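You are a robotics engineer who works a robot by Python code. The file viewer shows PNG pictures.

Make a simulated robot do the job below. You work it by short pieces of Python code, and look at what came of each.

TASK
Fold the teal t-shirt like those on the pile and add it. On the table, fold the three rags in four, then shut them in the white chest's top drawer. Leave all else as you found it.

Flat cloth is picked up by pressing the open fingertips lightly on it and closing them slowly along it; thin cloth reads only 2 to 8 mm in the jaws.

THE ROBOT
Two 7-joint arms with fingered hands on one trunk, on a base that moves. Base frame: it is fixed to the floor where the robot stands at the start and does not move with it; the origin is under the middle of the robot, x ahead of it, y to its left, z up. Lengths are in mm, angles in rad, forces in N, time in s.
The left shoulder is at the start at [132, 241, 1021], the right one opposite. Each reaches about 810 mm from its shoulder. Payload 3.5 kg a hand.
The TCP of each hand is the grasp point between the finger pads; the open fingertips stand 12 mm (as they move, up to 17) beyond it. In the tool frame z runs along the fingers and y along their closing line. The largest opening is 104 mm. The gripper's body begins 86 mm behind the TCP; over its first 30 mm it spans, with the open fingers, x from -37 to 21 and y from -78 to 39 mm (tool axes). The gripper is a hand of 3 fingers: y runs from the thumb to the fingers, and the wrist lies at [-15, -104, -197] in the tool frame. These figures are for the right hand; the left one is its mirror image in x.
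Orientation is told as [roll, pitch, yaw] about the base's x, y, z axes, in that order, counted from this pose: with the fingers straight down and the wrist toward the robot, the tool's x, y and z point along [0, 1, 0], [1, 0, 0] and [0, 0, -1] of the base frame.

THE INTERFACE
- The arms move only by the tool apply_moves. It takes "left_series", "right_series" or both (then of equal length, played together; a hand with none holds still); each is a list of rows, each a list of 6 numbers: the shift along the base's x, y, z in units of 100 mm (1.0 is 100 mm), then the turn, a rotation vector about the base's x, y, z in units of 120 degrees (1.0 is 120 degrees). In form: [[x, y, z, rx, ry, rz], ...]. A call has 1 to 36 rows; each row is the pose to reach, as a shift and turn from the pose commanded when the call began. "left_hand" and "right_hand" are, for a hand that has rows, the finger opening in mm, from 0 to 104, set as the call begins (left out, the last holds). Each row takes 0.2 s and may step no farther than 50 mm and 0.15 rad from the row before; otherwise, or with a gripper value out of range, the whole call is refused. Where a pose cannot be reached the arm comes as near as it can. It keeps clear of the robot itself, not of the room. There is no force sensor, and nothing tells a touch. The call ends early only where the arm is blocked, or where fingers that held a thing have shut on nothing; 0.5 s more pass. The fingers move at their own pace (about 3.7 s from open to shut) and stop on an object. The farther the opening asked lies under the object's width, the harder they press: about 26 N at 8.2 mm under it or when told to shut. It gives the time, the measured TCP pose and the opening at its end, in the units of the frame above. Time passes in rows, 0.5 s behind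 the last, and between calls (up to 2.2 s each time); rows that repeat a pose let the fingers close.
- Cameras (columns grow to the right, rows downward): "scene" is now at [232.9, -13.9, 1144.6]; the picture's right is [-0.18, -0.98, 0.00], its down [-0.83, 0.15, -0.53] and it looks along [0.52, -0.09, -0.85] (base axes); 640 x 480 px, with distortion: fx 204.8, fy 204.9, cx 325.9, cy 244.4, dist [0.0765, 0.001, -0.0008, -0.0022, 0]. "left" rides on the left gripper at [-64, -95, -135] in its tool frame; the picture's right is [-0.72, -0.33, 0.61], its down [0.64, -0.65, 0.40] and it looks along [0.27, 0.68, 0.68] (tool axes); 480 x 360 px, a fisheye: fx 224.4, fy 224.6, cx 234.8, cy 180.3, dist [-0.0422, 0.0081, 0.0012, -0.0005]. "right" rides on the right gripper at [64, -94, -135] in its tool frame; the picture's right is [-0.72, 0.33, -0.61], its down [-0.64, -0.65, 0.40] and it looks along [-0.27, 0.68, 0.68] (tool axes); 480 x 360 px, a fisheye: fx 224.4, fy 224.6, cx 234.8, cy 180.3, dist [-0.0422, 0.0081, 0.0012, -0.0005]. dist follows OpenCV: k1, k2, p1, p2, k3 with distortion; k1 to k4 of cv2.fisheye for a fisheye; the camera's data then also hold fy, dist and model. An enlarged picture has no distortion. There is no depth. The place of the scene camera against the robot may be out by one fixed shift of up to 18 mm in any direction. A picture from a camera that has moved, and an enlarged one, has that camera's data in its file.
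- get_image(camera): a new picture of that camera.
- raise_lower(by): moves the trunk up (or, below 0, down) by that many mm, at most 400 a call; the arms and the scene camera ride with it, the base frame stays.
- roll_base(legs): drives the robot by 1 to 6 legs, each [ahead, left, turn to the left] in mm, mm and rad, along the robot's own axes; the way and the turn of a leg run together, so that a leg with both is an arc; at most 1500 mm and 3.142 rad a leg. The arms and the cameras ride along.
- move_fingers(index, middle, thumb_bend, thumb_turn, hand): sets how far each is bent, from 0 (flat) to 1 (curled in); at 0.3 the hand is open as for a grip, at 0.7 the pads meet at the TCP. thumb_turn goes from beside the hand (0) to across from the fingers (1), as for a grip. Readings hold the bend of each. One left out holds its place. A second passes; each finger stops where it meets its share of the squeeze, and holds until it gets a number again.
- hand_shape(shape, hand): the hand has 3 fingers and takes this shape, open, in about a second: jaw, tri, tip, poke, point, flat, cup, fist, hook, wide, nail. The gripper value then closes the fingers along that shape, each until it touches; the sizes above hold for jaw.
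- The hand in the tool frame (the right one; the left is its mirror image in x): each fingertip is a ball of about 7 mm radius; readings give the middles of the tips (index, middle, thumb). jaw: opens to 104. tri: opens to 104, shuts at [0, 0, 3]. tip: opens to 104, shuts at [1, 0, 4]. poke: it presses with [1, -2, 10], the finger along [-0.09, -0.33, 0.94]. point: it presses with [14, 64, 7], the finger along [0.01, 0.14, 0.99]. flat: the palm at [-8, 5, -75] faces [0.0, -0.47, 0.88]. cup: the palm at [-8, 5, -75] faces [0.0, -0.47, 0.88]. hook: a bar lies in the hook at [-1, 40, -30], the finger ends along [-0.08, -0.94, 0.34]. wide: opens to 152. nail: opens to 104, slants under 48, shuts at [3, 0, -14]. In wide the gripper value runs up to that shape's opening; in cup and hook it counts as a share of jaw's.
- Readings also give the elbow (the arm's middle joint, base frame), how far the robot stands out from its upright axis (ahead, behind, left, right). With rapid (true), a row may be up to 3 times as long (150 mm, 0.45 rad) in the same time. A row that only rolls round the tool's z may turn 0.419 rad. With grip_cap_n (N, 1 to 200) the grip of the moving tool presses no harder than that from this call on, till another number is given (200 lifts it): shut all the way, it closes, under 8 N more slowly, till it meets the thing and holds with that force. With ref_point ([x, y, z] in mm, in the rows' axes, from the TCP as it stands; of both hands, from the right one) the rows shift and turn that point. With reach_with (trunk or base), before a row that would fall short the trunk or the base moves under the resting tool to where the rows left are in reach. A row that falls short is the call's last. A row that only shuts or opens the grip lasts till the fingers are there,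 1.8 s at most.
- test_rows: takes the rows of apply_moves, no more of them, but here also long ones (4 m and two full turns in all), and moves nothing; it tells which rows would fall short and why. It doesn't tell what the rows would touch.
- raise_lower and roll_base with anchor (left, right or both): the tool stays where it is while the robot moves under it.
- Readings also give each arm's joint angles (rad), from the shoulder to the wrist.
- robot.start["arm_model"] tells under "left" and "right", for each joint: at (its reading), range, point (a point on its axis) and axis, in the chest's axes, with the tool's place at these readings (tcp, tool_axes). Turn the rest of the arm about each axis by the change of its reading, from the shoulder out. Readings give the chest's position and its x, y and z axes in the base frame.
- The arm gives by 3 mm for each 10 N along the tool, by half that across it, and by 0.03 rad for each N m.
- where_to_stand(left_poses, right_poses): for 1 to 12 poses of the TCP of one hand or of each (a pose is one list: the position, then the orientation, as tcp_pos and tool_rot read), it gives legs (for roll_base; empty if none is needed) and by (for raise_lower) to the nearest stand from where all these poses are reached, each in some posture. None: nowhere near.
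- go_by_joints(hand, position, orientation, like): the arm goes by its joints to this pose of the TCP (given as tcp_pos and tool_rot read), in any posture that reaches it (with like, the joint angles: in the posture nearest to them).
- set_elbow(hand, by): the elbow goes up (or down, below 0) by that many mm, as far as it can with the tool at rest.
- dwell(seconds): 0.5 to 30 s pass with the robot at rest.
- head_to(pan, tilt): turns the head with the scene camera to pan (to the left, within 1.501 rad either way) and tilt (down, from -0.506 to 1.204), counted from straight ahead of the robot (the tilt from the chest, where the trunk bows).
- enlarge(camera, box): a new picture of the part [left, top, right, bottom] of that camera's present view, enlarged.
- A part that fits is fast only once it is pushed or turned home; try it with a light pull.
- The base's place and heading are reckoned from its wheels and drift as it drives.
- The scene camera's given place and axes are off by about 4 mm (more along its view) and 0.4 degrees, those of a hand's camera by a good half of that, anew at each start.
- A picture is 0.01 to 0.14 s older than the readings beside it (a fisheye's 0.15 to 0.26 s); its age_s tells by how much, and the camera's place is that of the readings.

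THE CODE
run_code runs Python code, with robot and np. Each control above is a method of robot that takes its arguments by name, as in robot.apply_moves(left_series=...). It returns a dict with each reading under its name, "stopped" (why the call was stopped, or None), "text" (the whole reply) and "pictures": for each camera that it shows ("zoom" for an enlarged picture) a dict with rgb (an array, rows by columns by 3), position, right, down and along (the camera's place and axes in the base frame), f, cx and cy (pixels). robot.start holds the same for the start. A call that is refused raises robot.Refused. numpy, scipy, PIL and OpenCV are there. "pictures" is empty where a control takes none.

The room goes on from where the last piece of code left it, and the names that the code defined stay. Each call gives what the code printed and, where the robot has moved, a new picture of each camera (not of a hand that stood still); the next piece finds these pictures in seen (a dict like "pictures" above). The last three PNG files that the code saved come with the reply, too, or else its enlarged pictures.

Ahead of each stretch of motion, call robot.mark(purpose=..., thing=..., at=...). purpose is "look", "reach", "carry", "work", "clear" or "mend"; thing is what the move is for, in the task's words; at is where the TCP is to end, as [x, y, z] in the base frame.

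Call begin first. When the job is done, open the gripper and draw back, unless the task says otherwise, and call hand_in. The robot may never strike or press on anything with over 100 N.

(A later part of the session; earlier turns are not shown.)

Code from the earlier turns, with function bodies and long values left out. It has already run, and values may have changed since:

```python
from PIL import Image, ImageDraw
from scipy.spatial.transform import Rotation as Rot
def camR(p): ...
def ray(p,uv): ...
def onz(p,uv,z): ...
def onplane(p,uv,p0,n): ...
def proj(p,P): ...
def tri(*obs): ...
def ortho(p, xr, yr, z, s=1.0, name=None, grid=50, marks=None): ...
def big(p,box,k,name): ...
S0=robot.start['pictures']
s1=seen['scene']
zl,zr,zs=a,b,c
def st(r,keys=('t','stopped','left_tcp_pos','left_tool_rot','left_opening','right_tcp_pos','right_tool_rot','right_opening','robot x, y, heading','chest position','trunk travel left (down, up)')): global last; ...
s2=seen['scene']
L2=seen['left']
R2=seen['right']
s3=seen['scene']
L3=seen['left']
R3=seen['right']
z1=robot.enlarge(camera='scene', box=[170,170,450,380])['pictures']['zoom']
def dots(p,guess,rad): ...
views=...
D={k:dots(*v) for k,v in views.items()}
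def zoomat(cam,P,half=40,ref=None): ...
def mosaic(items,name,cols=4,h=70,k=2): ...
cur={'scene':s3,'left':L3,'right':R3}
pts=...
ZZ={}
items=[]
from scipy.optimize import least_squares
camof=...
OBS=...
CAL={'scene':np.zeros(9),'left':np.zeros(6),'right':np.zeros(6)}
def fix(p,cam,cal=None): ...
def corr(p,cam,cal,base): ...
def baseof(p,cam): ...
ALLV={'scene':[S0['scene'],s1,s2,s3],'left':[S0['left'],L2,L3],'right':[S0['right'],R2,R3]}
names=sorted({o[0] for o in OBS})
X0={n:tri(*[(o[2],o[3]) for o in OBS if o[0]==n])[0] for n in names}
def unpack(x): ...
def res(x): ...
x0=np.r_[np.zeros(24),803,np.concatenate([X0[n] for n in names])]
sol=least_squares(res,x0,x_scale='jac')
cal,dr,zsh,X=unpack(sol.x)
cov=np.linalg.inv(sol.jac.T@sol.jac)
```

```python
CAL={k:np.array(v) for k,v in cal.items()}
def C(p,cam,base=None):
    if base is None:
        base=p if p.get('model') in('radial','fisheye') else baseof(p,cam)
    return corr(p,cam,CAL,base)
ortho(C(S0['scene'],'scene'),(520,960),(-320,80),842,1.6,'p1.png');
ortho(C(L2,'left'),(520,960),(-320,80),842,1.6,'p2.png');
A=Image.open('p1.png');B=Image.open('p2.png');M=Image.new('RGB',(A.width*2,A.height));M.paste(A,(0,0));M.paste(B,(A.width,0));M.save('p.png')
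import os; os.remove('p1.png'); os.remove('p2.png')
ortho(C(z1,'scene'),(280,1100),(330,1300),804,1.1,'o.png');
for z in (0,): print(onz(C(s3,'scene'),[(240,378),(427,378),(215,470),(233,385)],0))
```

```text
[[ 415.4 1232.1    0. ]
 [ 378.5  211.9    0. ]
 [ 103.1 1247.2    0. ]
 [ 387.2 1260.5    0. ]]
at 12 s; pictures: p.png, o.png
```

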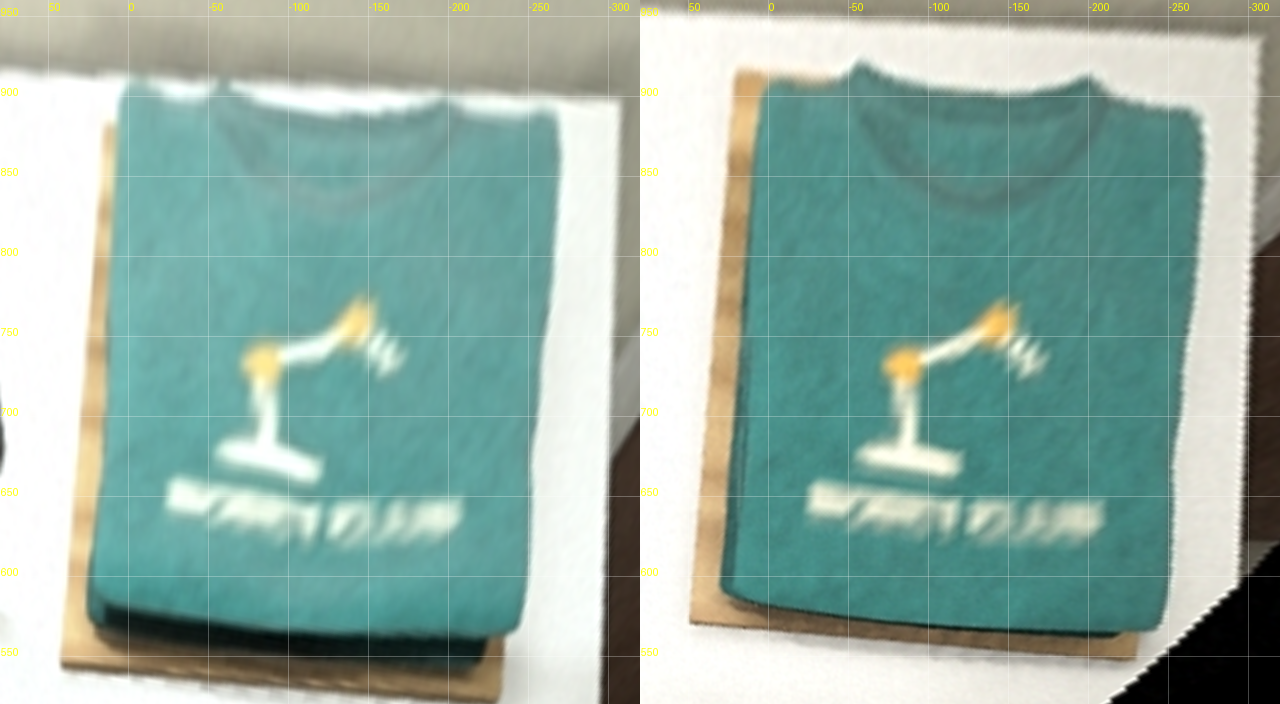

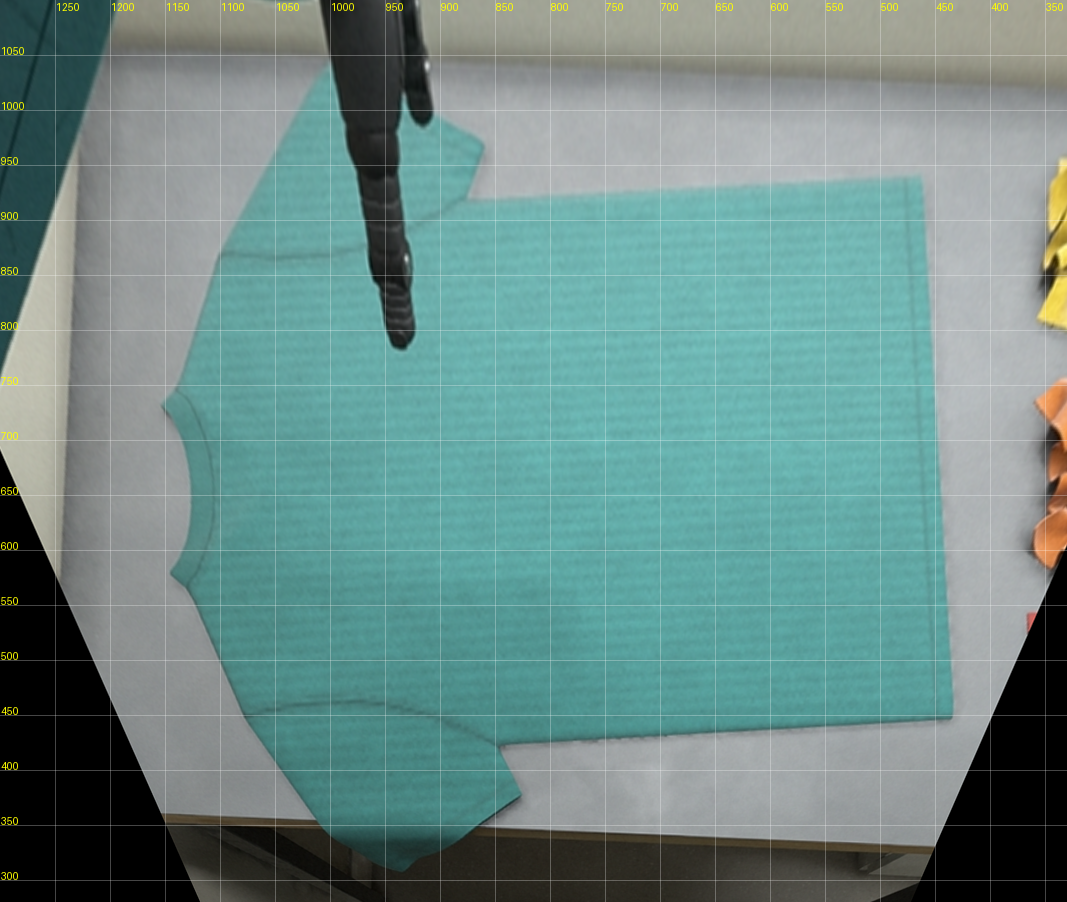

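```python
from scipy.interpolate import PchipInterpolator, CubicSpline
from scipy.spatial.transform import Slerp, RotationSpline
R0=np.array([[0,1,0],[1,0,0],[0,0,-1.]]).T
def E(roll=0,pitch=0,yaw=0): return Rot.from_euler('xyz',[roll,pitch,yaw])
def ori(yaw=0,lean=0,side=0):
    # degrees. yaw of the closing line; lean>0: fingers point toward the finger side (forward); side: roll about the closing line
    return Rot.from_euler('z',yaw,degrees=True)*Rot.from_euler('y',-lean,degrees=True)*Rot.from_euler('x',side,degrees=True)
cmd={}
def sync(r,hands=('left','right')):
    for h in hands: cmd[h]=(np.array(r[h+'_tcp_pos'],float),E(*r[h+'_tool_rot']))
def show(r):
    global last
    last=r
    s=f"t {r.get('t')} stopped {r.get('stopped')} base {r.get('robot x, y, heading')} chest {r.get('chest position')} out {r.get('stands out')}"
    for h in('left','right'):
        e=np.array(r[h+'_tcp_pos'])-cmd[h][0] if h in cmd else None
        s+=f"\n  {h}: {r[h+'_tcp_pos']} rot {np.round(np.degrees(r[h+'_tool_rot']),1)} open {r[h+'_opening']} err {e} elbow {r[h+'_elbow']} q {np.round(r[h+'_joint angles'],2).tolist()}"
    print(s)
def plan(L=None,R=None,v=40,w=0.12,start=None,minrows=1,ease=True):
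    # L,R: lists of (pos,Rot or None), the same length; v: mm per row (number or one per leg)
    W={h:x for h,x in(('left',L),('right',R)) if x is not None}
    start=start or cmd
    n=len(next(iter(W.values()))); vs=np.broadcast_to(v,(n,)).astype(float)
    P={};Q={}
    for h,x in W.items():
        assert len(x)==n
        P[h]=[start[h][0]];Q[h]=[start[h][1]]
        for p,q in x:
            P[h].append(np.array(p,float) if p is not None else P[h][-1]);Q[h].append(q if q is not None else Q[h][-1])
        P[h]=np.array(P[h])
    dur=[max(max(np.linalg.norm(P[h][i+1]-P[h][i])/vs[i],(Q[h][i+1]*Q[h][i].inv()).magnitude()/w) for h in W) for i in range(n)]
    T=np.r_[0,np.cumsum(np.maximum(dur,0.05))]
    N=max(int(np.ceil(T[-1]-1e-6)),minrows)
    while True:
        ts=np.linspace(0,T[-1],N+1); out={}; ok=True
        for h in W:
            pp=PchipInterpolator(T,P[h])(ts); qq=Slerp(T,Rot.concatenate(Q[h]))(np.clip(ts,0,T[-1]))
            if np.linalg.norm(np.diff(pp,axis=0),axis=1).max()>49.5 or (qq[1:]*qq[:-1].inv()).magnitude().max()>0.148: ok=False
            out[h]=[(pp[i],qq[i]) for i in range(1,N+1)]
        if ok: return out
        N+=1
def torows(poses,s): return [list(map(float,np.r_[(p-s[0])/100,(q*s[1].inv()).as_rotvec()/(2*np.pi/3)])) for p,q in poses]
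def test(pl):
    N=len(next(iter(pl.values()))); idx=np.unique(np.linspace(0,N-1,min(N,36)).round().astype(int))
    r=robot.test_rows(**{h+'_series':torows([pl[h][i] for i in idx],cmd[h]) for h in pl})
    print(N,'rows:',r['text'])
def run(pl,lh=None,rh=None,quiet=False,**kw):
    N=len(next(iter(pl.values())))
    for a in range(0,N,36):
        k={h+'_series':torows(pl[h][a:a+36],cmd[h]) for h in pl}
        if a==0:
            if lh is not None: k['left_hand']=lh
            if rh is not None: k['right_hand']=rh
        r=robot.apply_moves(**k,**kw)
        for h in pl: cmd[h]=pl[h][a:a+36][-1]
        if r['stopped']:
            print('STOPPED',r['stopped']); show(r); sync(r,list(pl)); return r
    global last; last=r
    if not quiet: show(r)
    return r
def go(L=None,R=None,lh=None,rh=None,v=40,w=0.12,minrows=1,quiet=False,**kw):
    return run(plan(L,R,v,w,minrows=minrows),lh,rh,quiet,**kw)
def cat(*pls): return {h:sum([p[h] for p in pls],[]) for h in pls[0]}
def endof(pl): return {**cmd,**{h:pl[h][-1] for h in pl}}
def base(legs,**kw):
    r=robot.roll_base(legs=legs,**kw); sync(r); show(r); return r
def trunk(by,**kw):
    r=robot.raise_lower(by=by,**kw); sync(r); show(r); return r
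def snap(cam):
    p=robot.get_image(camera=cam)['pictures'][cam]; ALLV[cam].append(p); return p
def zoom(cam,box):
    b=snap(cam); z=robot.enlarge(camera=cam,box=[int(x) for x in box])['pictures']['zoom']; return C(z,cam,b)
HC=np.array([693.5,448.]); U=np.array([653.5,1149.])-HC; U/=np.linalg.norm(U); V=np.array([U[1],-U[0]])
def sh(a,s,z): return np.r_[HC+a*U+s*V,z]
def shc(P): d=np.array(P[:2])-HC; return d@U,d@V
YAW=np.degrees(np.arctan2(V[1],V[0])); print(YAW, shc((388,985)), shc((1042,1000)),shc((967,859)),shc((868,1100)))
robot.mark(purpose="reach", thing="teal t-shirt, near side", at=[388,985,812])
base([[0,-120,0]])
trunk(-60)
```

```text
3.2658325683684533 (np.float64(553.5318231249308), np.float64(-274.411681216362)) (np.float64(531.2499515188886), np.float64(379.3807309434396)) (np.float64(394.75159059880616), np.float64(296.4699507871119)) (np.float64(641.0000969942233), np.float64(211.36017991427866))
t 13.8 stopped None base [17.4, 652.5, -0.037] chest [55.2, 650.2, 1228.0] out [650.0, 240.0, 400.0, 560.0]
  left: [591.2, 741.7, 1040.1] rot [-0.1  0.  -2.3] open 103.7 err [0. 0. 0.] elbow [352.0, 970.0, 1109.0] q [1.2, 0.38, -0.87, 1.71, 0.58, -1.71, 0.87]
  right: [513.5, 339.4, 1095.1] rot [-0.1  0.1 -2.1] open 103.7 err [0. 0. 0.] elbow [224.0, 157.0, 1173.0] q [1.26, 1.02, -0.81, 2.02, -2.09, 1.58, -2.36]
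t 15.1 stopped None base [17.4, 652.0, -0.037] chest [72.5, 649.9, 1167.6] out [650.0, 240.0, 360.0, 570.0]
  left: [590.4, 741.9, 981.3] rot [-0.4 -0.1 -2.4] open 103.7 err [0. 0. 0.] elbow [354.0, 934.0, 1001.0] q [1.08, 0.24, -0.62, 1.8, 0.37, -1.87, 0.69]
  right: [512.4, 340.2, 1037.1] rot [-0.2 -0.2 -2.1] open 103.7 err [0. 0. 0.] elbow [229.0, 147.0, 1119.0] q [1.33, 1.08, -0.83, 2.09, -2.06, 1.58, -2.31]
at 15 s; pictures: scene, right, left
```

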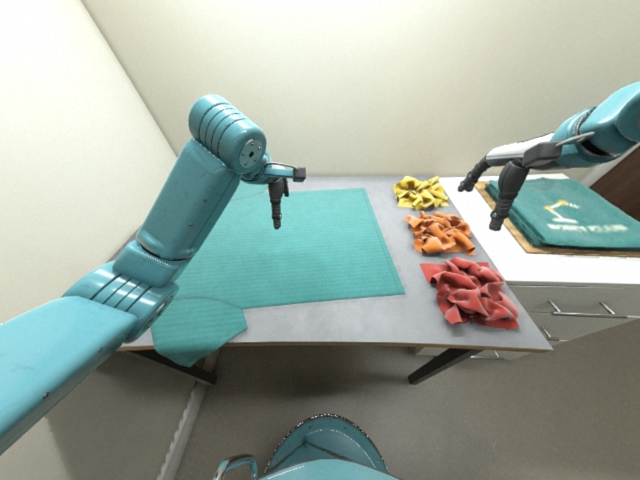

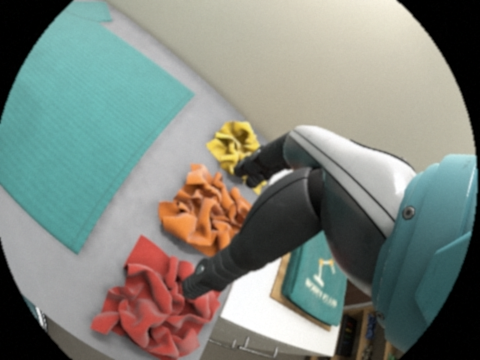

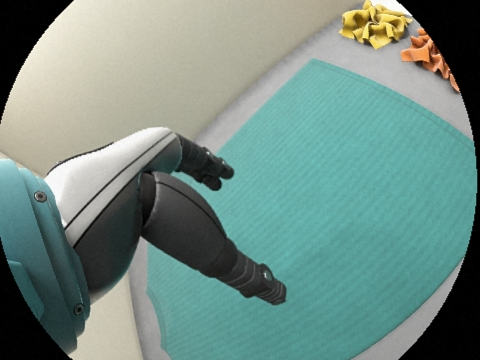

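```python
z=zoom('scene',[140,165,430,380]); ortho(z,(280,1100),(330,1300),804,1.1,'o.png',marks=[X[n] for n in('hemfar','hemnear','pitnear','colnear')]);
q0=ori(YAW)
aL,sL=552,-271; aR,sR=22,-216
appr=plan(L=[(sh(aL,sL,860),q0),(sh(aL,sL,815),q0)],R=[(sh(aR,sR,860),q0),(sh(aR,sR,815),q0)])
def arc(a,s0,s1,z0,z1,h,q0,q1,n=6):
    out=[]
    for i in range(1,n+1):
        t=i/n; c=(1-np.cos(np.pi*t))/2
        out.append((sh(a,s0+(s1-s0)*c,z0+(z1-z0)*c+h*np.sin(np.pi*t)),Slerp([0,1],Rot.concatenate([q0,q1]))(t)))
    return out
fold=plan(L=arc(aL,sL,-15,815,828,125,q0,ori(YAW,-20)),R=arc(aR,sR,-72,815,828,70,q0,ori(YAW,-20)),start=endof(appr),v=30)
test(cat(appr,fold))
```

```text
28 rows: left hand would fall short: row 8, 9, 10, 11 (row 8: joint 4 at its end (1 is at the shoulder); short by 19.0 mm and 0.0 rad; another posture of the arm reaches the last pose; with reach_with the robot looks for a place from which the rows are in reach)
left fingertips at the last pose, as now bent (base frame): [[702.0, 996.0, 804.0], [701.0, 1013.0, 803.0], [592.0, 995.0, 845.0]]
right fingertips at the last pose, as now bent (base frame): [[674.0, 475.0, 803.0], [676.0, 458.0, 802.0], [566.0, 463.0, 845.0]]
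at 15 s; pictures: scene, o.png
```

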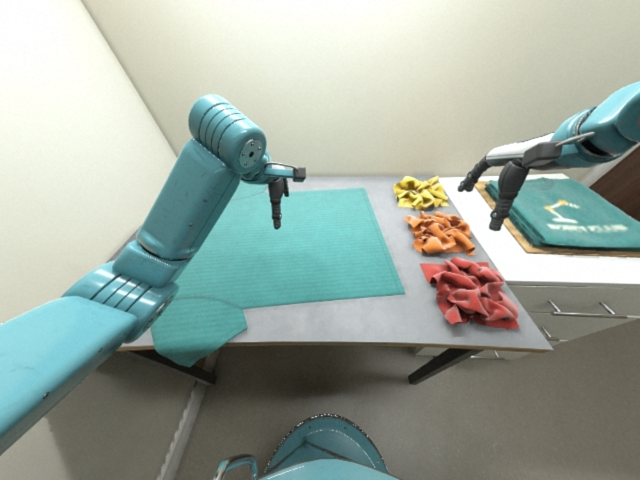

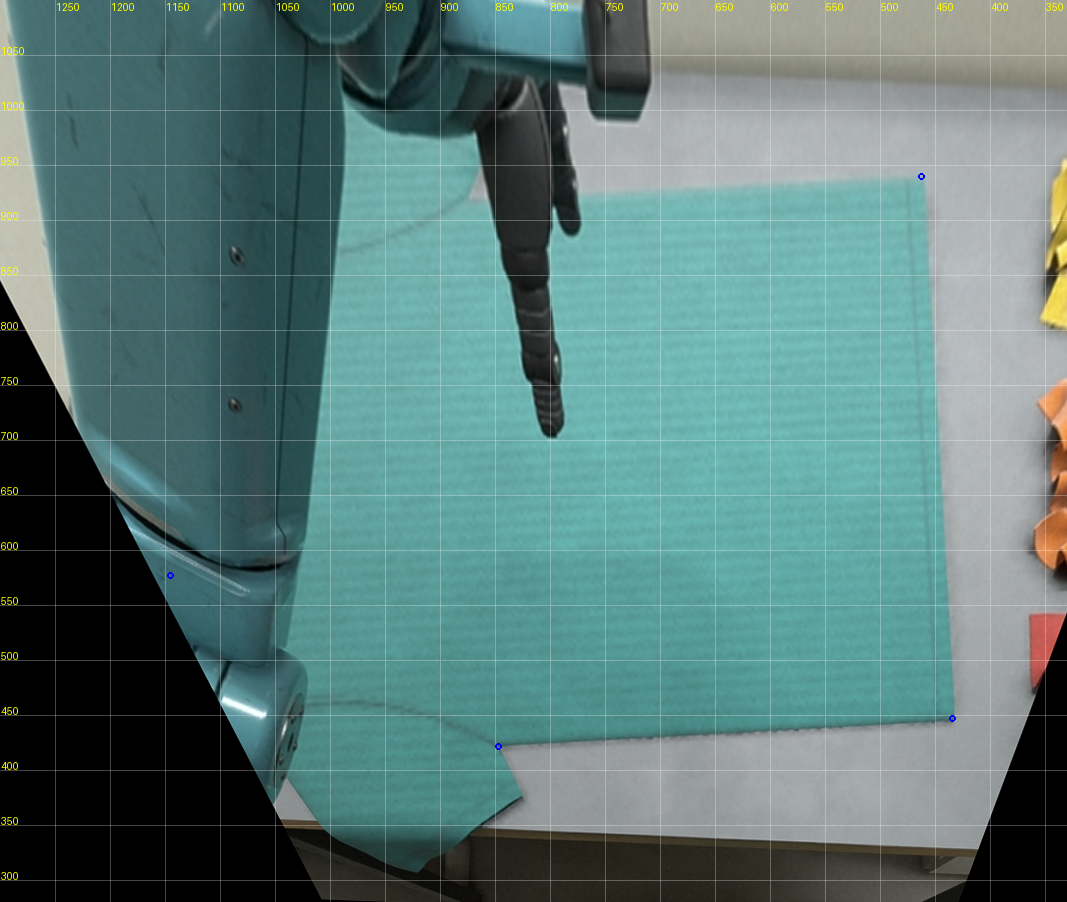

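```python
AM=robot.start['arm_model']
def fk(h,q):
    m=AM[h]; Rr=np.eye(3); t=np.zeros(3); pts=[]
    for i in range(7):
        p=np.array(m['point'][i]); a=np.array(m['axis'][i]); a=a/np.linalg.norm(a)
        pts.append(Rr@p+t)
        Ri=Rot.from_rotvec(a*(q[i]-m['at'][i])).as_matrix()
        t=t+Rr@(p-Ri@p); Rr=Rr@Ri
    return Rr@np.array(m['tcp'])+t, Rr@np.array(m['tool_axes']).T, np.array(pts)
def chestof(r): return np.array(r['chest position']),np.array(r['chest axes']).T
c,A=chestof(last)
for h in('left','right'):
    p,Rm,pts_=fk(h,last[h+'_joint angles']); print(c+A@p,last[h+'_tcp_pos'],c+A@pts_[3],last[h+'_elbow'])
for q4 in (0.035,0.3,0.6,1,1.5,2,2.3,2.513):
    q=list(AM['left']['at']);q[3]=q4;pts_=fk('left',q)[2];print(q4,np.linalg.norm(pts_[5]-pts_[1]))
def chest_model(bx,by,th,zc):
    bow=np.interp(zc,[906,1027.2,1167.6,1228,1340,1700],[0.44,0.318,0.155,0.111,0.0,0.0])
    A=(Rot.from_euler('z',th)*Rot.from_euler('y',bow)).as_matrix()
    return np.array([bx+358*np.sin(bow)*np.cos(th),by+358*np.sin(bow)*np.sin(th),zc]),A
def ik(h,P,Q,ch,q0,wq=0.02):
    c,A=ch; lo,hi=np.array(AM[h]['range']).T; Rt=A.T@Q.as_matrix()@R0; pt=A.T@(np.array(P)-c)
    def f(q):
        p,Rm,_=fk(h,q); return np.r_[(p-pt)/2,Rot.from_matrix(Rm@Rt.T).as_rotvec()*100,wq*10*(q-q0)]
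    s=least_squares(f,np.clip(q0,lo+1e-3,hi-1e-3),bounds=(lo,hi),max_nfev=60)
    p,Rm,pts_=fk(h,s.x)
    return s.x,np.linalg.norm(p-pt),np.linalg.norm(s.fun[3:6])/100,c+A@pts_[3]
def wd(h,P,Q,ch):
    c,A=ch; sg=1 if h=='left' else -1
    w=np.array(P)+Q.as_matrix()@R0@np.array([15*sg,-104,-197]); s=c+A@np.array([20,240.5*sg,0]); return np.linalg.norm(w-s)
ch=chestof(last)
print([round(wd('left',p,q,ch)) for p,q in cat(appr,fold)['left']])
print([round(wd('right',p,q,ch)) for p,q in cat(appr,fold)['right']])
```

```text
[590.6 742.6 981.2] [590.4, 741.9, 981.3] [ 352.9  934.2 1001.6] [354.0, 934.0, 1001.0]
[ 512.5  340.  1037.1] [512.4, 340.2, 1037.1] [ 228.6  146.8 1119.7] [229.0, 147.0, 1119.0]
0.035 580.8541479854247
0.3 582.024017974896
0.6 571.0607070217318
1 536.6121184275901
1.5 463.77930814085914
2 362.23015738613265
2.3 290.1308418075687
2.513 234.98268331956584
[368, 334, 305, 280, 261, 246, 235, 229, 227, 227, 230, 236, 245, 261, 252, 251, 259, 278, 302, 331, 363, 395, 428, 458, 486, 508, 526, 541]
[331, 323, 315, 309, 304, 299, 297, 296, 296, 299, 303, 309, 317, 329, 328, 331, 337, 349, 364, 382, 402, 423, 444, 463, 483, 498, 511, 522]
at 15 s; pictures: none, as the robot has not moved
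```

```python
aL,sL=548,-270; aR,sR=24,-214
qL=ori(YAW-14); qR=ori(YAW)
appr=plan(L=[(sh(aL-30,sL+45,865),qL),(sh(aL,sL,832),qL)],R=[(sh(aR,sR+5,875),qR),(sh(aR,sR,832),qR)],v=[40,22])
print([round(wd('left',p,q,ch)) for p,q in appr['left']])
test(appr)
robot.mark(purpose="reach", thing="teal t-shirt, near sleeve and hem corner", at=list(sh(aL,sL,815)))
r=run(appr,lh=46,rh=46); print(r['left_fingertips'],r['right_fingertips'],r['left_bend'])
```

```text
[374, 347, 326, 309, 296, 287, 281, 276, 272, 269, 266]
11 rows: every row is in reach
left fingertips at the last pose, as now bent (base frame): [[449.0, 964.0, 828.0], [454.0, 980.0, 827.0], [336.0, 991.0, 829.0]]
right fingertips at the last pose, as now bent (base frame): [[537.0, 469.0, 827.0], [539.0, 452.0, 826.0], [421.0, 456.0, 829.0]]
t 17.9 stopped None base [17.4, 652.1, -0.037] chest [73.3, 649.8, 1167.5] out [540.0, 240.0, 550.0, 520.0]
  left: [393.2, 980.4, 831.0] rot [  0.5   0.  -10.6] open 45.8 err [ 0.5  0.7 -1. ] elbow [40.0, 1125.0, 984.0] q [-0.35, 0.86, 0.28, 2.4, 0.7, -1.18, 0.33]
  right: [479.3, 459.6, 829.8] rot [0.  0.3 3.2] open 43.8 err [ 0.8 -0.2 -2.2] elbow [241.0, 194.0, 1019.0] q [0.96, 0.85, -1.18, 2.16, -2.67, 1.36, -2.01]
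[[-6.4, 29.4, 2.9], [11.2, 30.3, 3.7], [-0.2, -31.5, 2.5]] [[6.0, 29.8, 4.4], [-11.0, 29.7, 4.3], [0.1, -31.0, 2.8]] [0.52, 0.53, 0.53, 1.0]
at 18 s; pictures: scene, right, left
```

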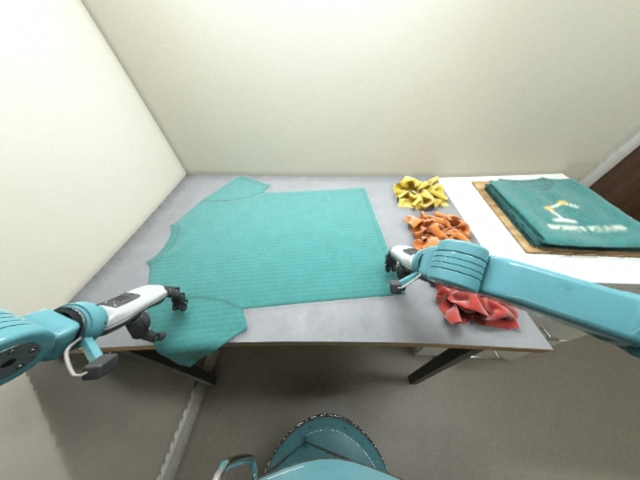

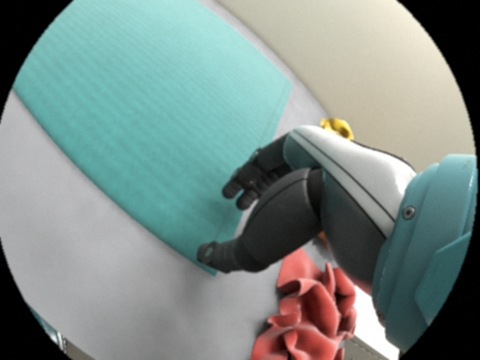

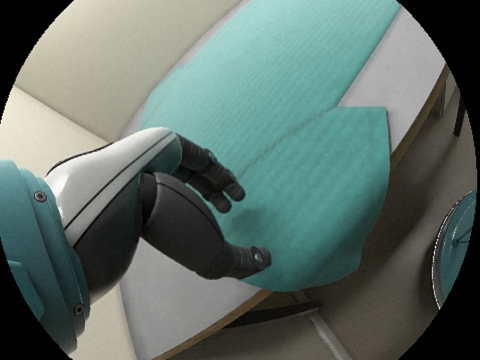

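```python
cur={c:snap(c) for c in('scene','left','right')}
items=[];Z={}
for n,c,P in [('hemnear','right',X['hemnear']),('pitnear','left',X['pitnear']),('pitnear','scene',X['pitnear']),('slv','left',[377,826,804]),('slv','scene',[377,826,804]),('hemfar','right',X['hemfar']),('hemfar','scene',X['hemfar'])]:
    zz=C(zoomat(c,P,53 if c=='scene' else 50,cur[c]),c,cur[c]); Z[n,c]=zz; items.append((n+' '+c,zz,P))
mosaic(items,'m.png')
```

```text
at 18 s; pictures: m.png
```

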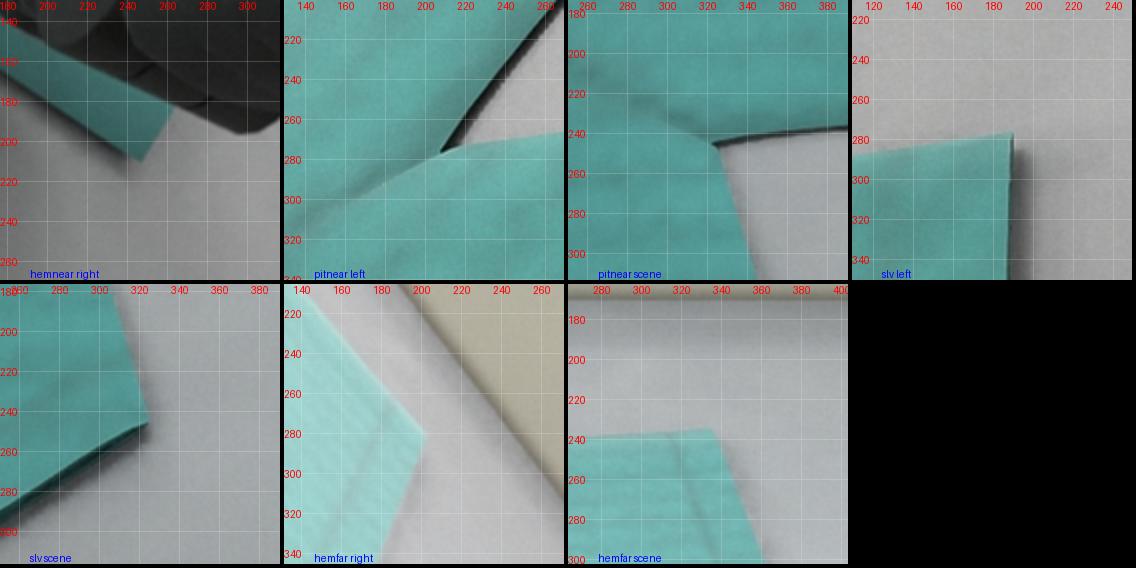

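```python
print(tri((Z['pitnear','left'],(208,276)),(Z['pitnear','scene'],(322,245))))
print(tri((Z['slv','left'],(189,277)),(Z['slv','scene'],(325,245))))
print(tri((Z['hemfar','right'],(202,281)),(Z['hemfar','scene'],(335,235))))
print(onz(Z['hemnear','right'],(247,210),804),onz(Z['hemnear','right'],(247,210),800))
```

```text
(array([420.5, 846.9, 803.2]), array([0.9, 0.9]))
(array([376.5, 824. , 804.3]), array([0.9, 0.9]))
(array([942.3, 459.9, 802. ]), array([0.5, 0.5]))
[445.7 433.3 804. ] [447.3 431.2 800. ]
at 18 s; pictures: none, as the robot has not moved
```

```python
robot.mark(purpose="reach", thing="teal t-shirt, near sleeve and hem corner", at=list(sh(aL,sL,809)))
r=go(L=[(sh(aL,sL,808.5),qL)],R=[(sh(aR,sR,808.5),qR)],v=8)
print(r['left_fingertips'],r['right_fingertips'])
r=go(L=[(None,None)],R=[(None,None)],lh=0,rh=0)
print(r['left_fingertips'],r['right_fingertips'])
```

```text
t 18.7 stopped None base [17.4, 652.0, -0.037] chest [71.2, 649.3, 1168.1] out [540.0, 240.0, 540.0, 520.0]
  left: [393.8, 979.2, 812.9] rot [  0.6  -0.3 -10.6] open 46.1 err [ 1.1 -0.5  4.4] elbow [37.0, 1119.0, 978.0] q [-0.35, 0.83, 0.23, 2.36, 0.65, -1.13, 0.31]
  right: [480.3, 459.4, 813.2] rot [ 0.1 -0.5  3.3] open 44.2 err [ 1.8 -0.4  4.7] elbow [237.0, 196.0, 1013.0] q [0.93, 0.84, -1.2, 2.12, -2.72, 1.31, -2.0]
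[[-6.4, 29.4, 2.9], [11.2, 30.3, 3.7], [-0.2, -31.5, 2.5]] [[5.7, 29.2, 3.3], [-10.9, 29.0, 4.2], [0.1, -31.0, 2.8]]
t 21.1 stopped None base [17.4, 652.1, -0.037] chest [72.6, 649.2, 1167.6] out [520.0, 240.0, 540.0, 520.0]
  left: [394.2, 978.8, 809.9] rot [  0.5  -0.2 -10.7] open 16.3 err [ 1.5 -0.9  1.4] elbow [36.0, 1118.0, 977.0] q [-0.35, 0.83, 0.22, 2.35, 0.64, -1.13, 0.31]
  right: [481.8, 458.8, 812.1] rot [ 0.2 -0.4  3.2] open 7.7 err [ 3.3 -1.   3.6] elbow [237.0, 196.0, 1013.0] q [0.93, 0.84, -1.2, 2.12, -2.72, 1.31, -2.0]
[[-5.2, 7.2, 1.4], [10.5, 5.1, 0.9], [-2.0, -7.2, -1.5]] [[8.9, 5.8, 3.2], [-11.2, 8.9, 2.1], [0.6, -5.6, -0.2]]
at 21 s; pictures: scene, right, left
```

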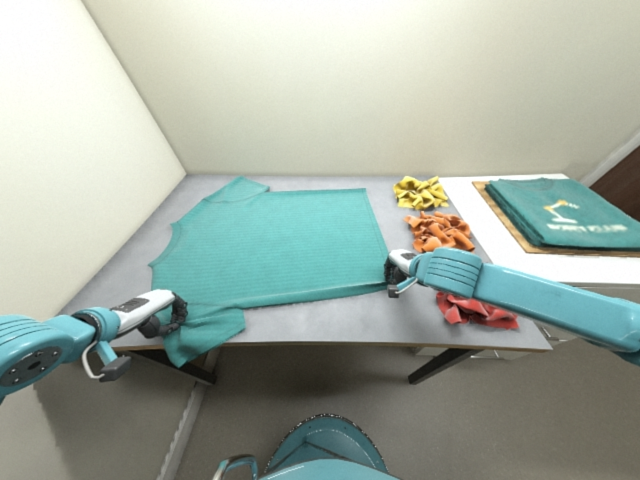

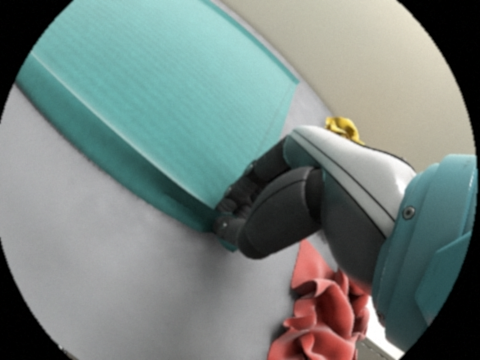

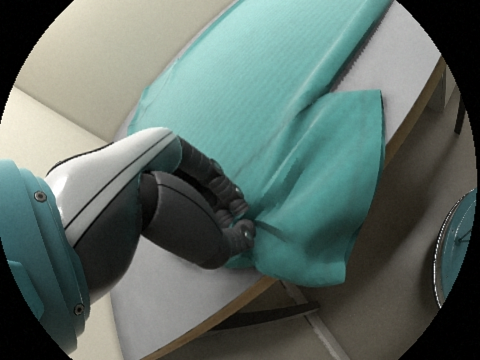

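```python
def top(name='o.png',box=[120,165,430,380],xr=(280,1100),yr=(330,1300),z=804,s=1.1,marks=None,lines=None):
    zz=zoom('scene',box); ortho(zz,xr,yr,z,s,name,marks=marks)
    if lines:
        I=Image.open(name);Dr=ImageDraw.Draw(I)
        for a,b in lines: Dr.line([((yr[1]-a[1])*s,(xr[1]-a[0])*s),((yr[1]-b[1])*s,(xr[1]-b[0])*s)],fill=(255,0,0))
        I.save(name)
    return zz
LN=[(sh(-30,s,0),sh(740,s,0)) for s in(-134,0,134)]
top(marks=[X[n] for n in('hemfar','hemnear','pitnear','colnear','colfar','slvfar')],lines=LN);
fold=plan(L=arc(aL,sL,-42,809,832,105,qL,ori(YAW,-20)),R=arc(aR,sR,-96,809,830,50,qR,ori(YAW,-20)),v=22)
test(fold)
```

```text
16 rows: every row is in reach
left fingertips at the last pose, as now bent (base frame): [[624.0, 986.0, 827.0], [619.0, 1002.0, 828.0], [612.0, 991.0, 833.0]]
right fingertips at the last pose, as now bent (base frame): [[601.0, 473.0, 822.0], [605.0, 455.0, 823.0], [592.0, 464.0, 829.0]]
at 22 s; pictures: scene, right, left, o.png
```

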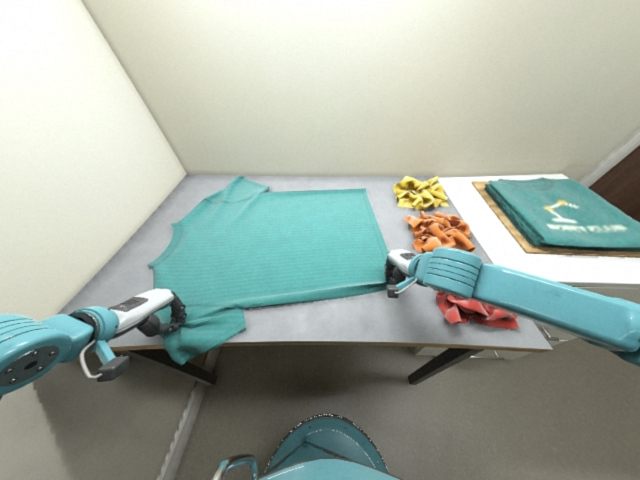

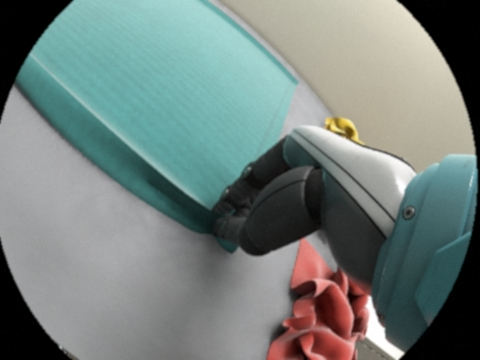

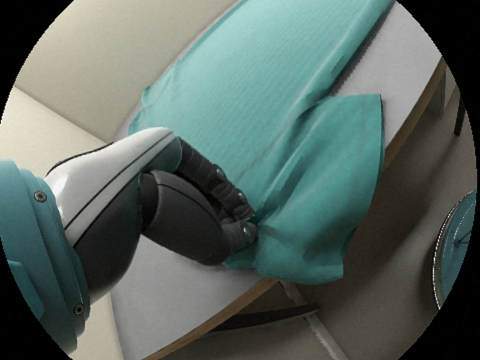

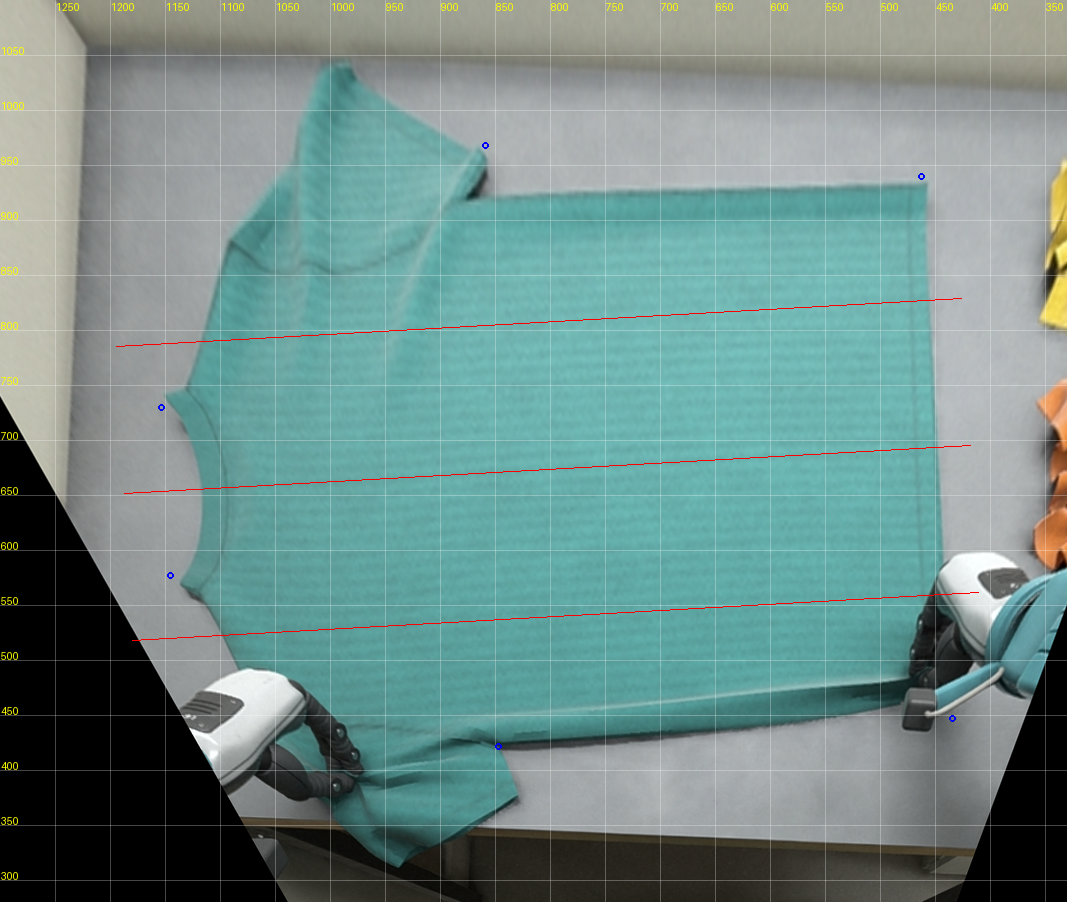

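```python
robot.mark(purpose="work", thing="teal t-shirt, fold the near side in", at=list(sh(aL,-42,832)))
r=run(fold)
top(lines=LN);
```

```text
t 25.9 stopped None base [17.4, 652.1, -0.037] chest [73.1, 649.7, 1167.5] out [660.0, 240.0, 470.0, 420.0]
  left: [620.8, 993.0, 830.3] rot [ 0.1 20.3  3. ] open 0.0 err [ 0.5  0.3 -1.7] elbow [316.0, 1041.0, 1012.0] q [1.0, 0.6, -0.52, 1.18, 0.72, -1.5, 0.25]
  right: [597.6, 466.0, 828.4] rot [ 0.1 19.9  3.5] open 0.0 err [ 1.3 -0.5 -1.6] elbow [337.0, 290.0, 1047.0] q [1.26, 0.45, -1.16, 1.28, -2.2, 1.38, -2.5]
at 26 s; pictures: scene, right, left, o.png
```

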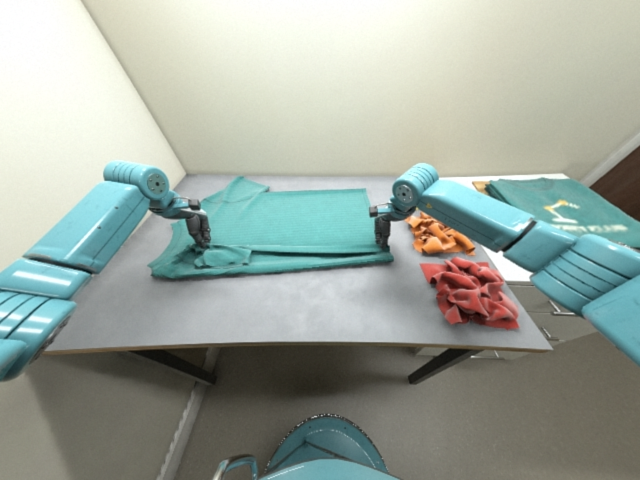

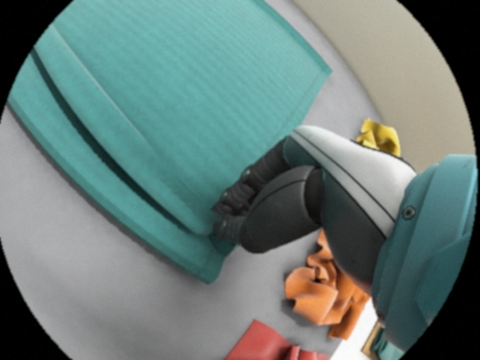

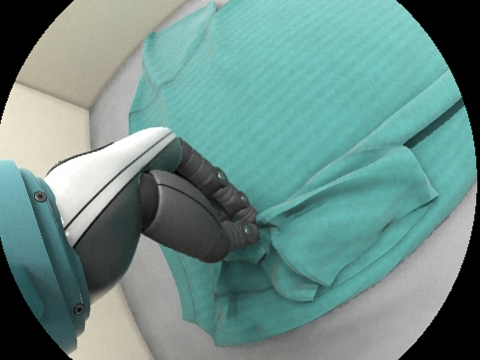

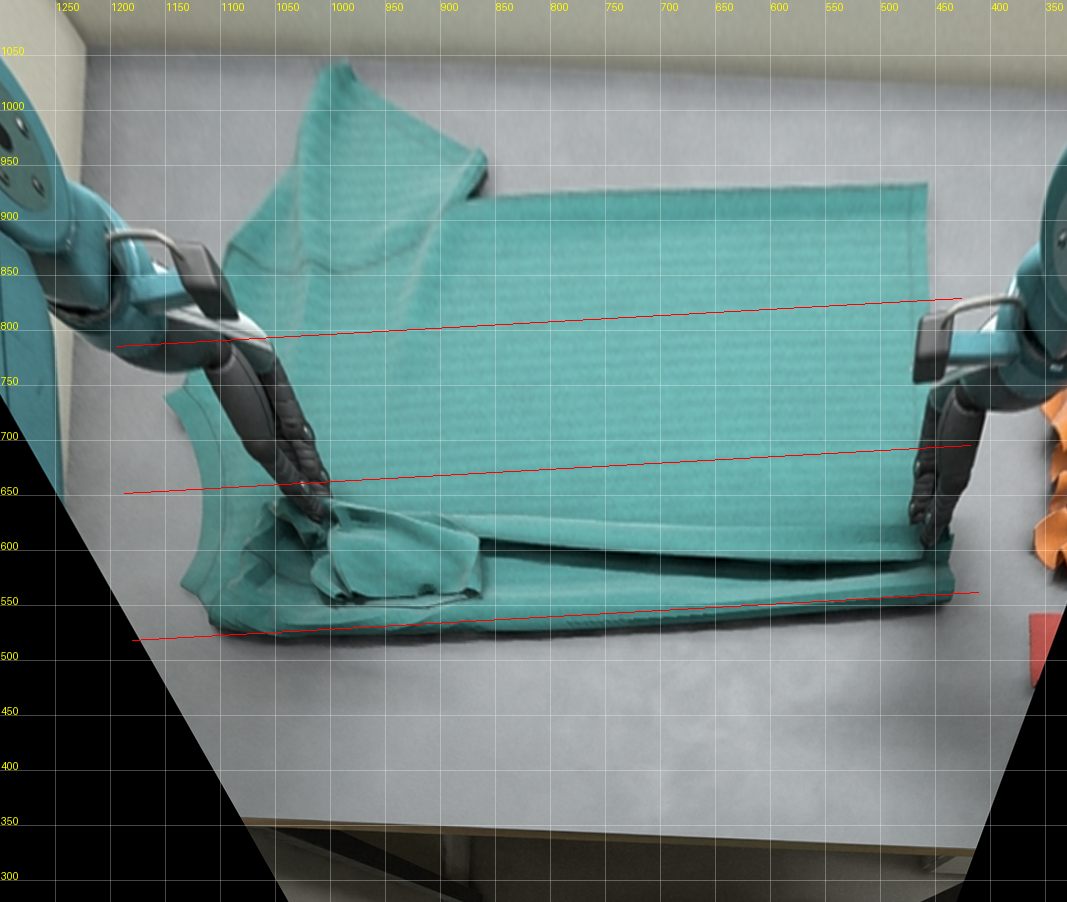

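```python
q30=ori(YAW,-28)
pl=plan(L=[(sh(aL,-28,824),q30)],R=[(sh(aR,-80,820),q30)],v=10,w=0.07)
test(pl)
robot.mark(purpose="work", thing="teal t-shirt, fold the near side in", at=list(sh(aL,-28,824)))
run(pl)
robot.mark(purpose="clear", thing="teal t-shirt", at=list(sh(aL,30,870)))
go(L=[(sh(aL,-26,826),q30)],R=[(sh(aR,-78,822),q30)],lh=30,rh=30,minrows=4)
pl=plan(L=[(sh(aL,10,826),ori(YAW,-15)),(sh(aL,45,875),ori(YAW,0))],R=[(sh(aR,-40,820),ori(YAW,-15)),(sh(aR,0,875),ori(YAW,0))],v=[15,25])
test(pl); run(pl)
top(lines=LN);
```

```text
2 rows: every row is in reach
left fingertips at the last pose, as now bent (base frame): [[636.0, 987.0, 818.0], [631.0, 1005.0, 821.0], [626.0, 992.0, 825.0]]
right fingertips at the last pose, as now bent (base frame): [[615.0, 473.0, 811.0], [618.0, 457.0, 811.0], [607.0, 465.0, 819.0]]
t 26.8 stopped None base [17.4, 652.0, -0.037] chest [73.0, 649.7, 1167.5] out [680.0, 240.0, 440.0, 370.0]
  left: [635.1, 993.6, 823.2] rot [ 0.3 28.   3.6] open 0.0 err [ 0.8  0.1 -0.8] elbow [355.0, 1004.0, 1043.0] q [1.19, 0.48, -0.57, 0.78, 0.71, -1.5, 0.11]
  right: [612.9, 467.3, 818.5] rot [-0.2 28.3  3.3] open 0.0 err [ 0.6 -0.1 -1.5] elbow [360.0, 340.0, 1061.0] q [1.34, 0.28, -1.17, 0.9, -2.11, 1.41, -2.69]
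t 28.9 stopped None base [17.4, 652.1, -0.037] chest [72.2, 649.9, 1167.6] out [690.0, 240.0, 440.0, 370.0]
  left: [636.1, 994.1, 824.8] rot [ 0.4 27.8  3.6] open 29.4 err [-0.2  0.5 -1.2] elbow [356.0, 1003.0, 1044.0] q [1.2, 0.47, -0.58, 0.77, 0.7, -1.5, 0.11]
  right: [615.0, 466.7, 823.5] rot [-0.3 28.   3.2] open 30.7 err [ 0.7 -0.8  1.5] elbow [361.0, 340.0, 1064.0] q [1.35, 0.28, -1.17, 0.89, -2.11, 1.42, -2.69]
6 rows: every row is in reach
left fingertips at the last pose, as now bent (base frame): [[730.0, 993.0, 870.0], [729.0, 1010.0, 870.0], [685.0, 997.0, 871.0]]
right fingertips at the last pose, as now bent (base frame): [[715.0, 479.0, 868.0], [717.0, 462.0, 868.0], [670.0, 470.0, 870.0]]
t 30.9 stopped None base [17.4, 652.1, -0.037] chest [73.1, 649.7, 1168.0] out [740.0, 240.0, 460.0, 410.0]
  left: [708.0, 997.8, 873.4] rot [0.2 0.1 3.4] open 29.4 err [ 0.8  0.1 -1.6] elbow [329.0, 1031.0, 1023.0] q [1.06, 0.57, -0.5, 1.11, 0.61, -1.19, 0.23]
  right: [693.5, 471.2, 873.5] rot [-0.1  0.4  3.5] open 31.0 err [ 1.4 -0.8 -1.5] elbow [350.0, 308.0, 1062.0] q [1.33, 0.39, -1.14, 1.15, -2.38, 1.12, -2.51]
at 31 s; pictures: scene, right, left, o.png
```

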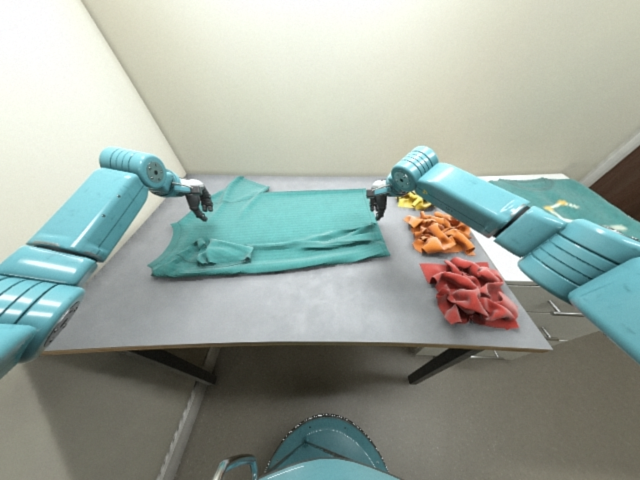

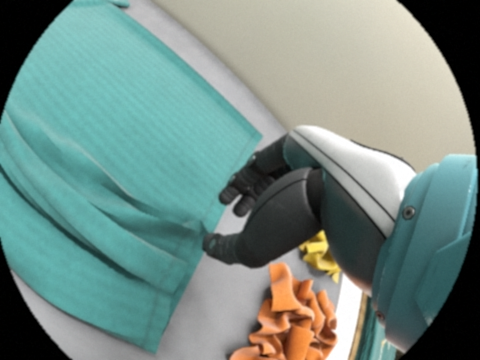

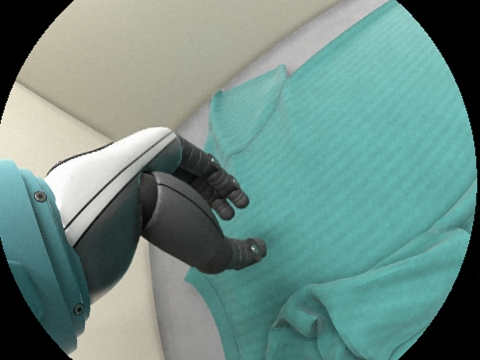

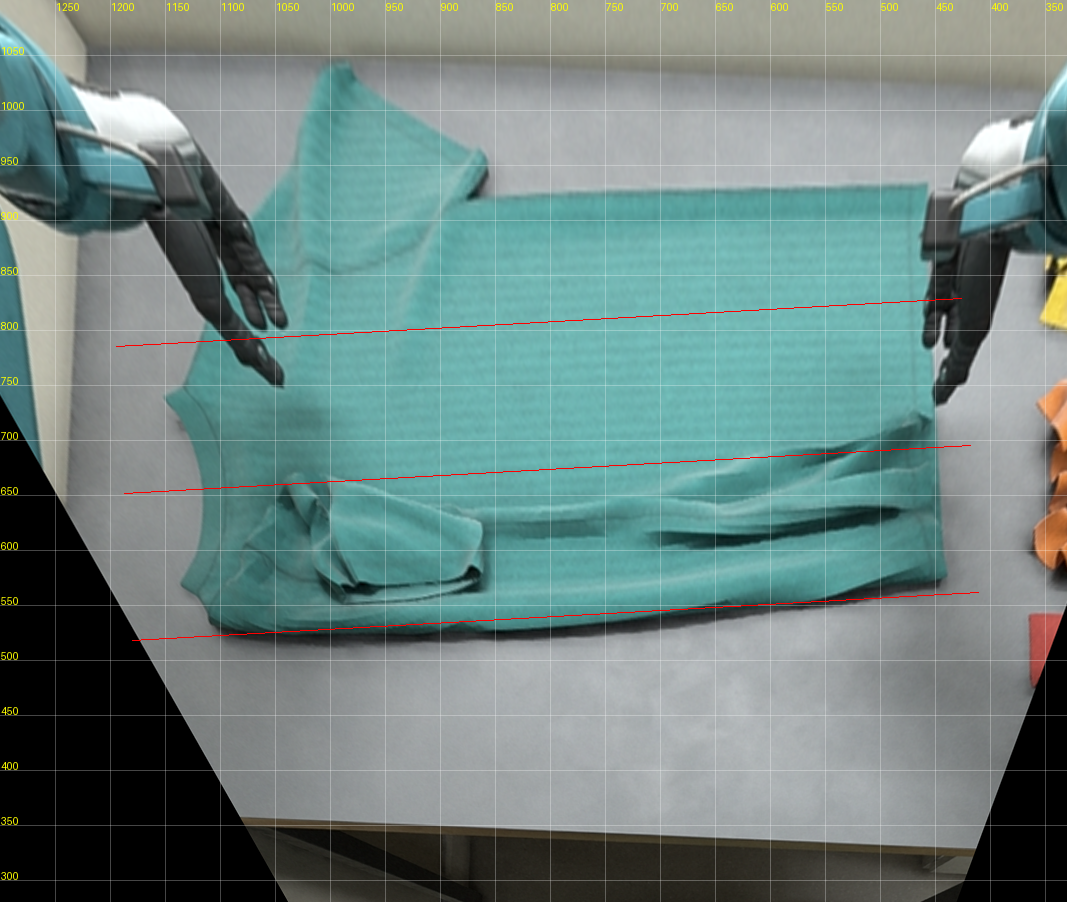

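```python
za=zoom('scene',[330,190,420,270]); zb=zoom('right',[130,160,280,310]); zc=zoom('scene',[140,215,280,300])
```

```text
at 31 s; pictures: 070_zoom.png, 072_zoom.png, 074_zoom.png
```

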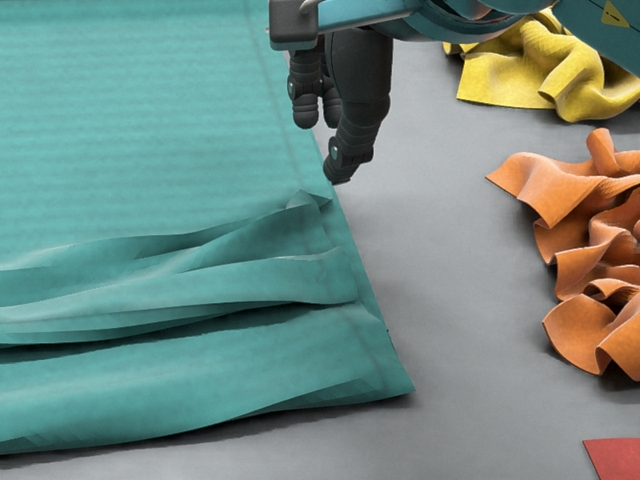

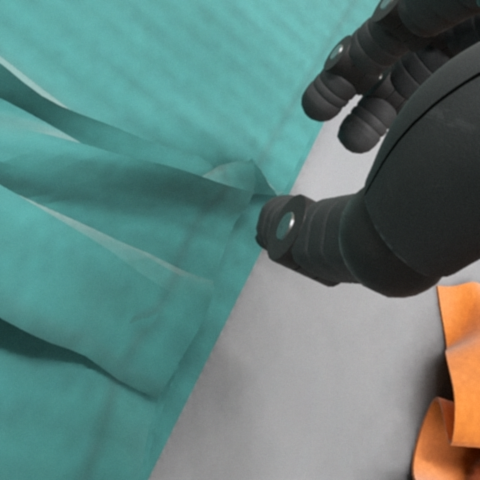

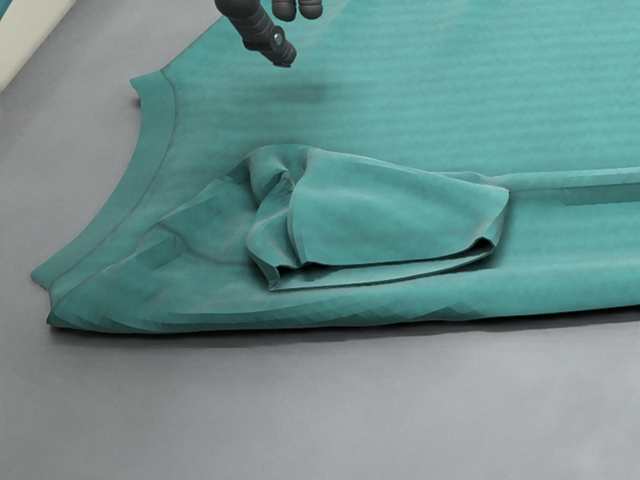

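```python
print(tri((za,(331,198)),(zb,(275,195))), tri((za,(303,190)),(zb,(253,160))), tri((za,(357,300)),(zb,(160,400))), tri((za,(338,250)),(zb,(212,282))))
print('thumb',tri((za,(338,172)),(zb,(268,225))))
def tips(r,h): return np.array(r[h+'_tcp_pos'])+ (E(*r[h+'_tool_rot']).as_matrix()@R0@np.array(r[h+'_fingertips']).T).T
print(tips(last,'right')); print(proj(za,tips(last,'right')),proj(zb,tips(last,'right')))
print(tri((zc,(509,190)),(C(seen['left'],'left'),(470,232))))
```

```text
(array([711.2, 455.7, 811.4]), array([0.1, 0.1])) (array([714.3, 472.3, 815.3]), array([0.2, 0.2])) (array([631.3, 456.6, 812.4]), array([1.6, 1.6])) (array([668.7, 460.3, 812.1]), array([0.4, 0.4]))
thumb (array([669.3, 472.5, 868.6]), array([1.3, 1.3]))
[[715.5 477.8 869.8]
 [716.4 461.7 869.6]
 [671.7 470.  871. ]]
[[308.8 114. ]
 [338.1 112.6]
 [340.2 165.9]] [[326.2 101.9]
 [360.3 132. ]
 [286.8 224.2]]
(array([601.9, 852. , 828.3]), array([1.1, 1.1]))
at 31 s; pictures: none, as the robot has not moved
```

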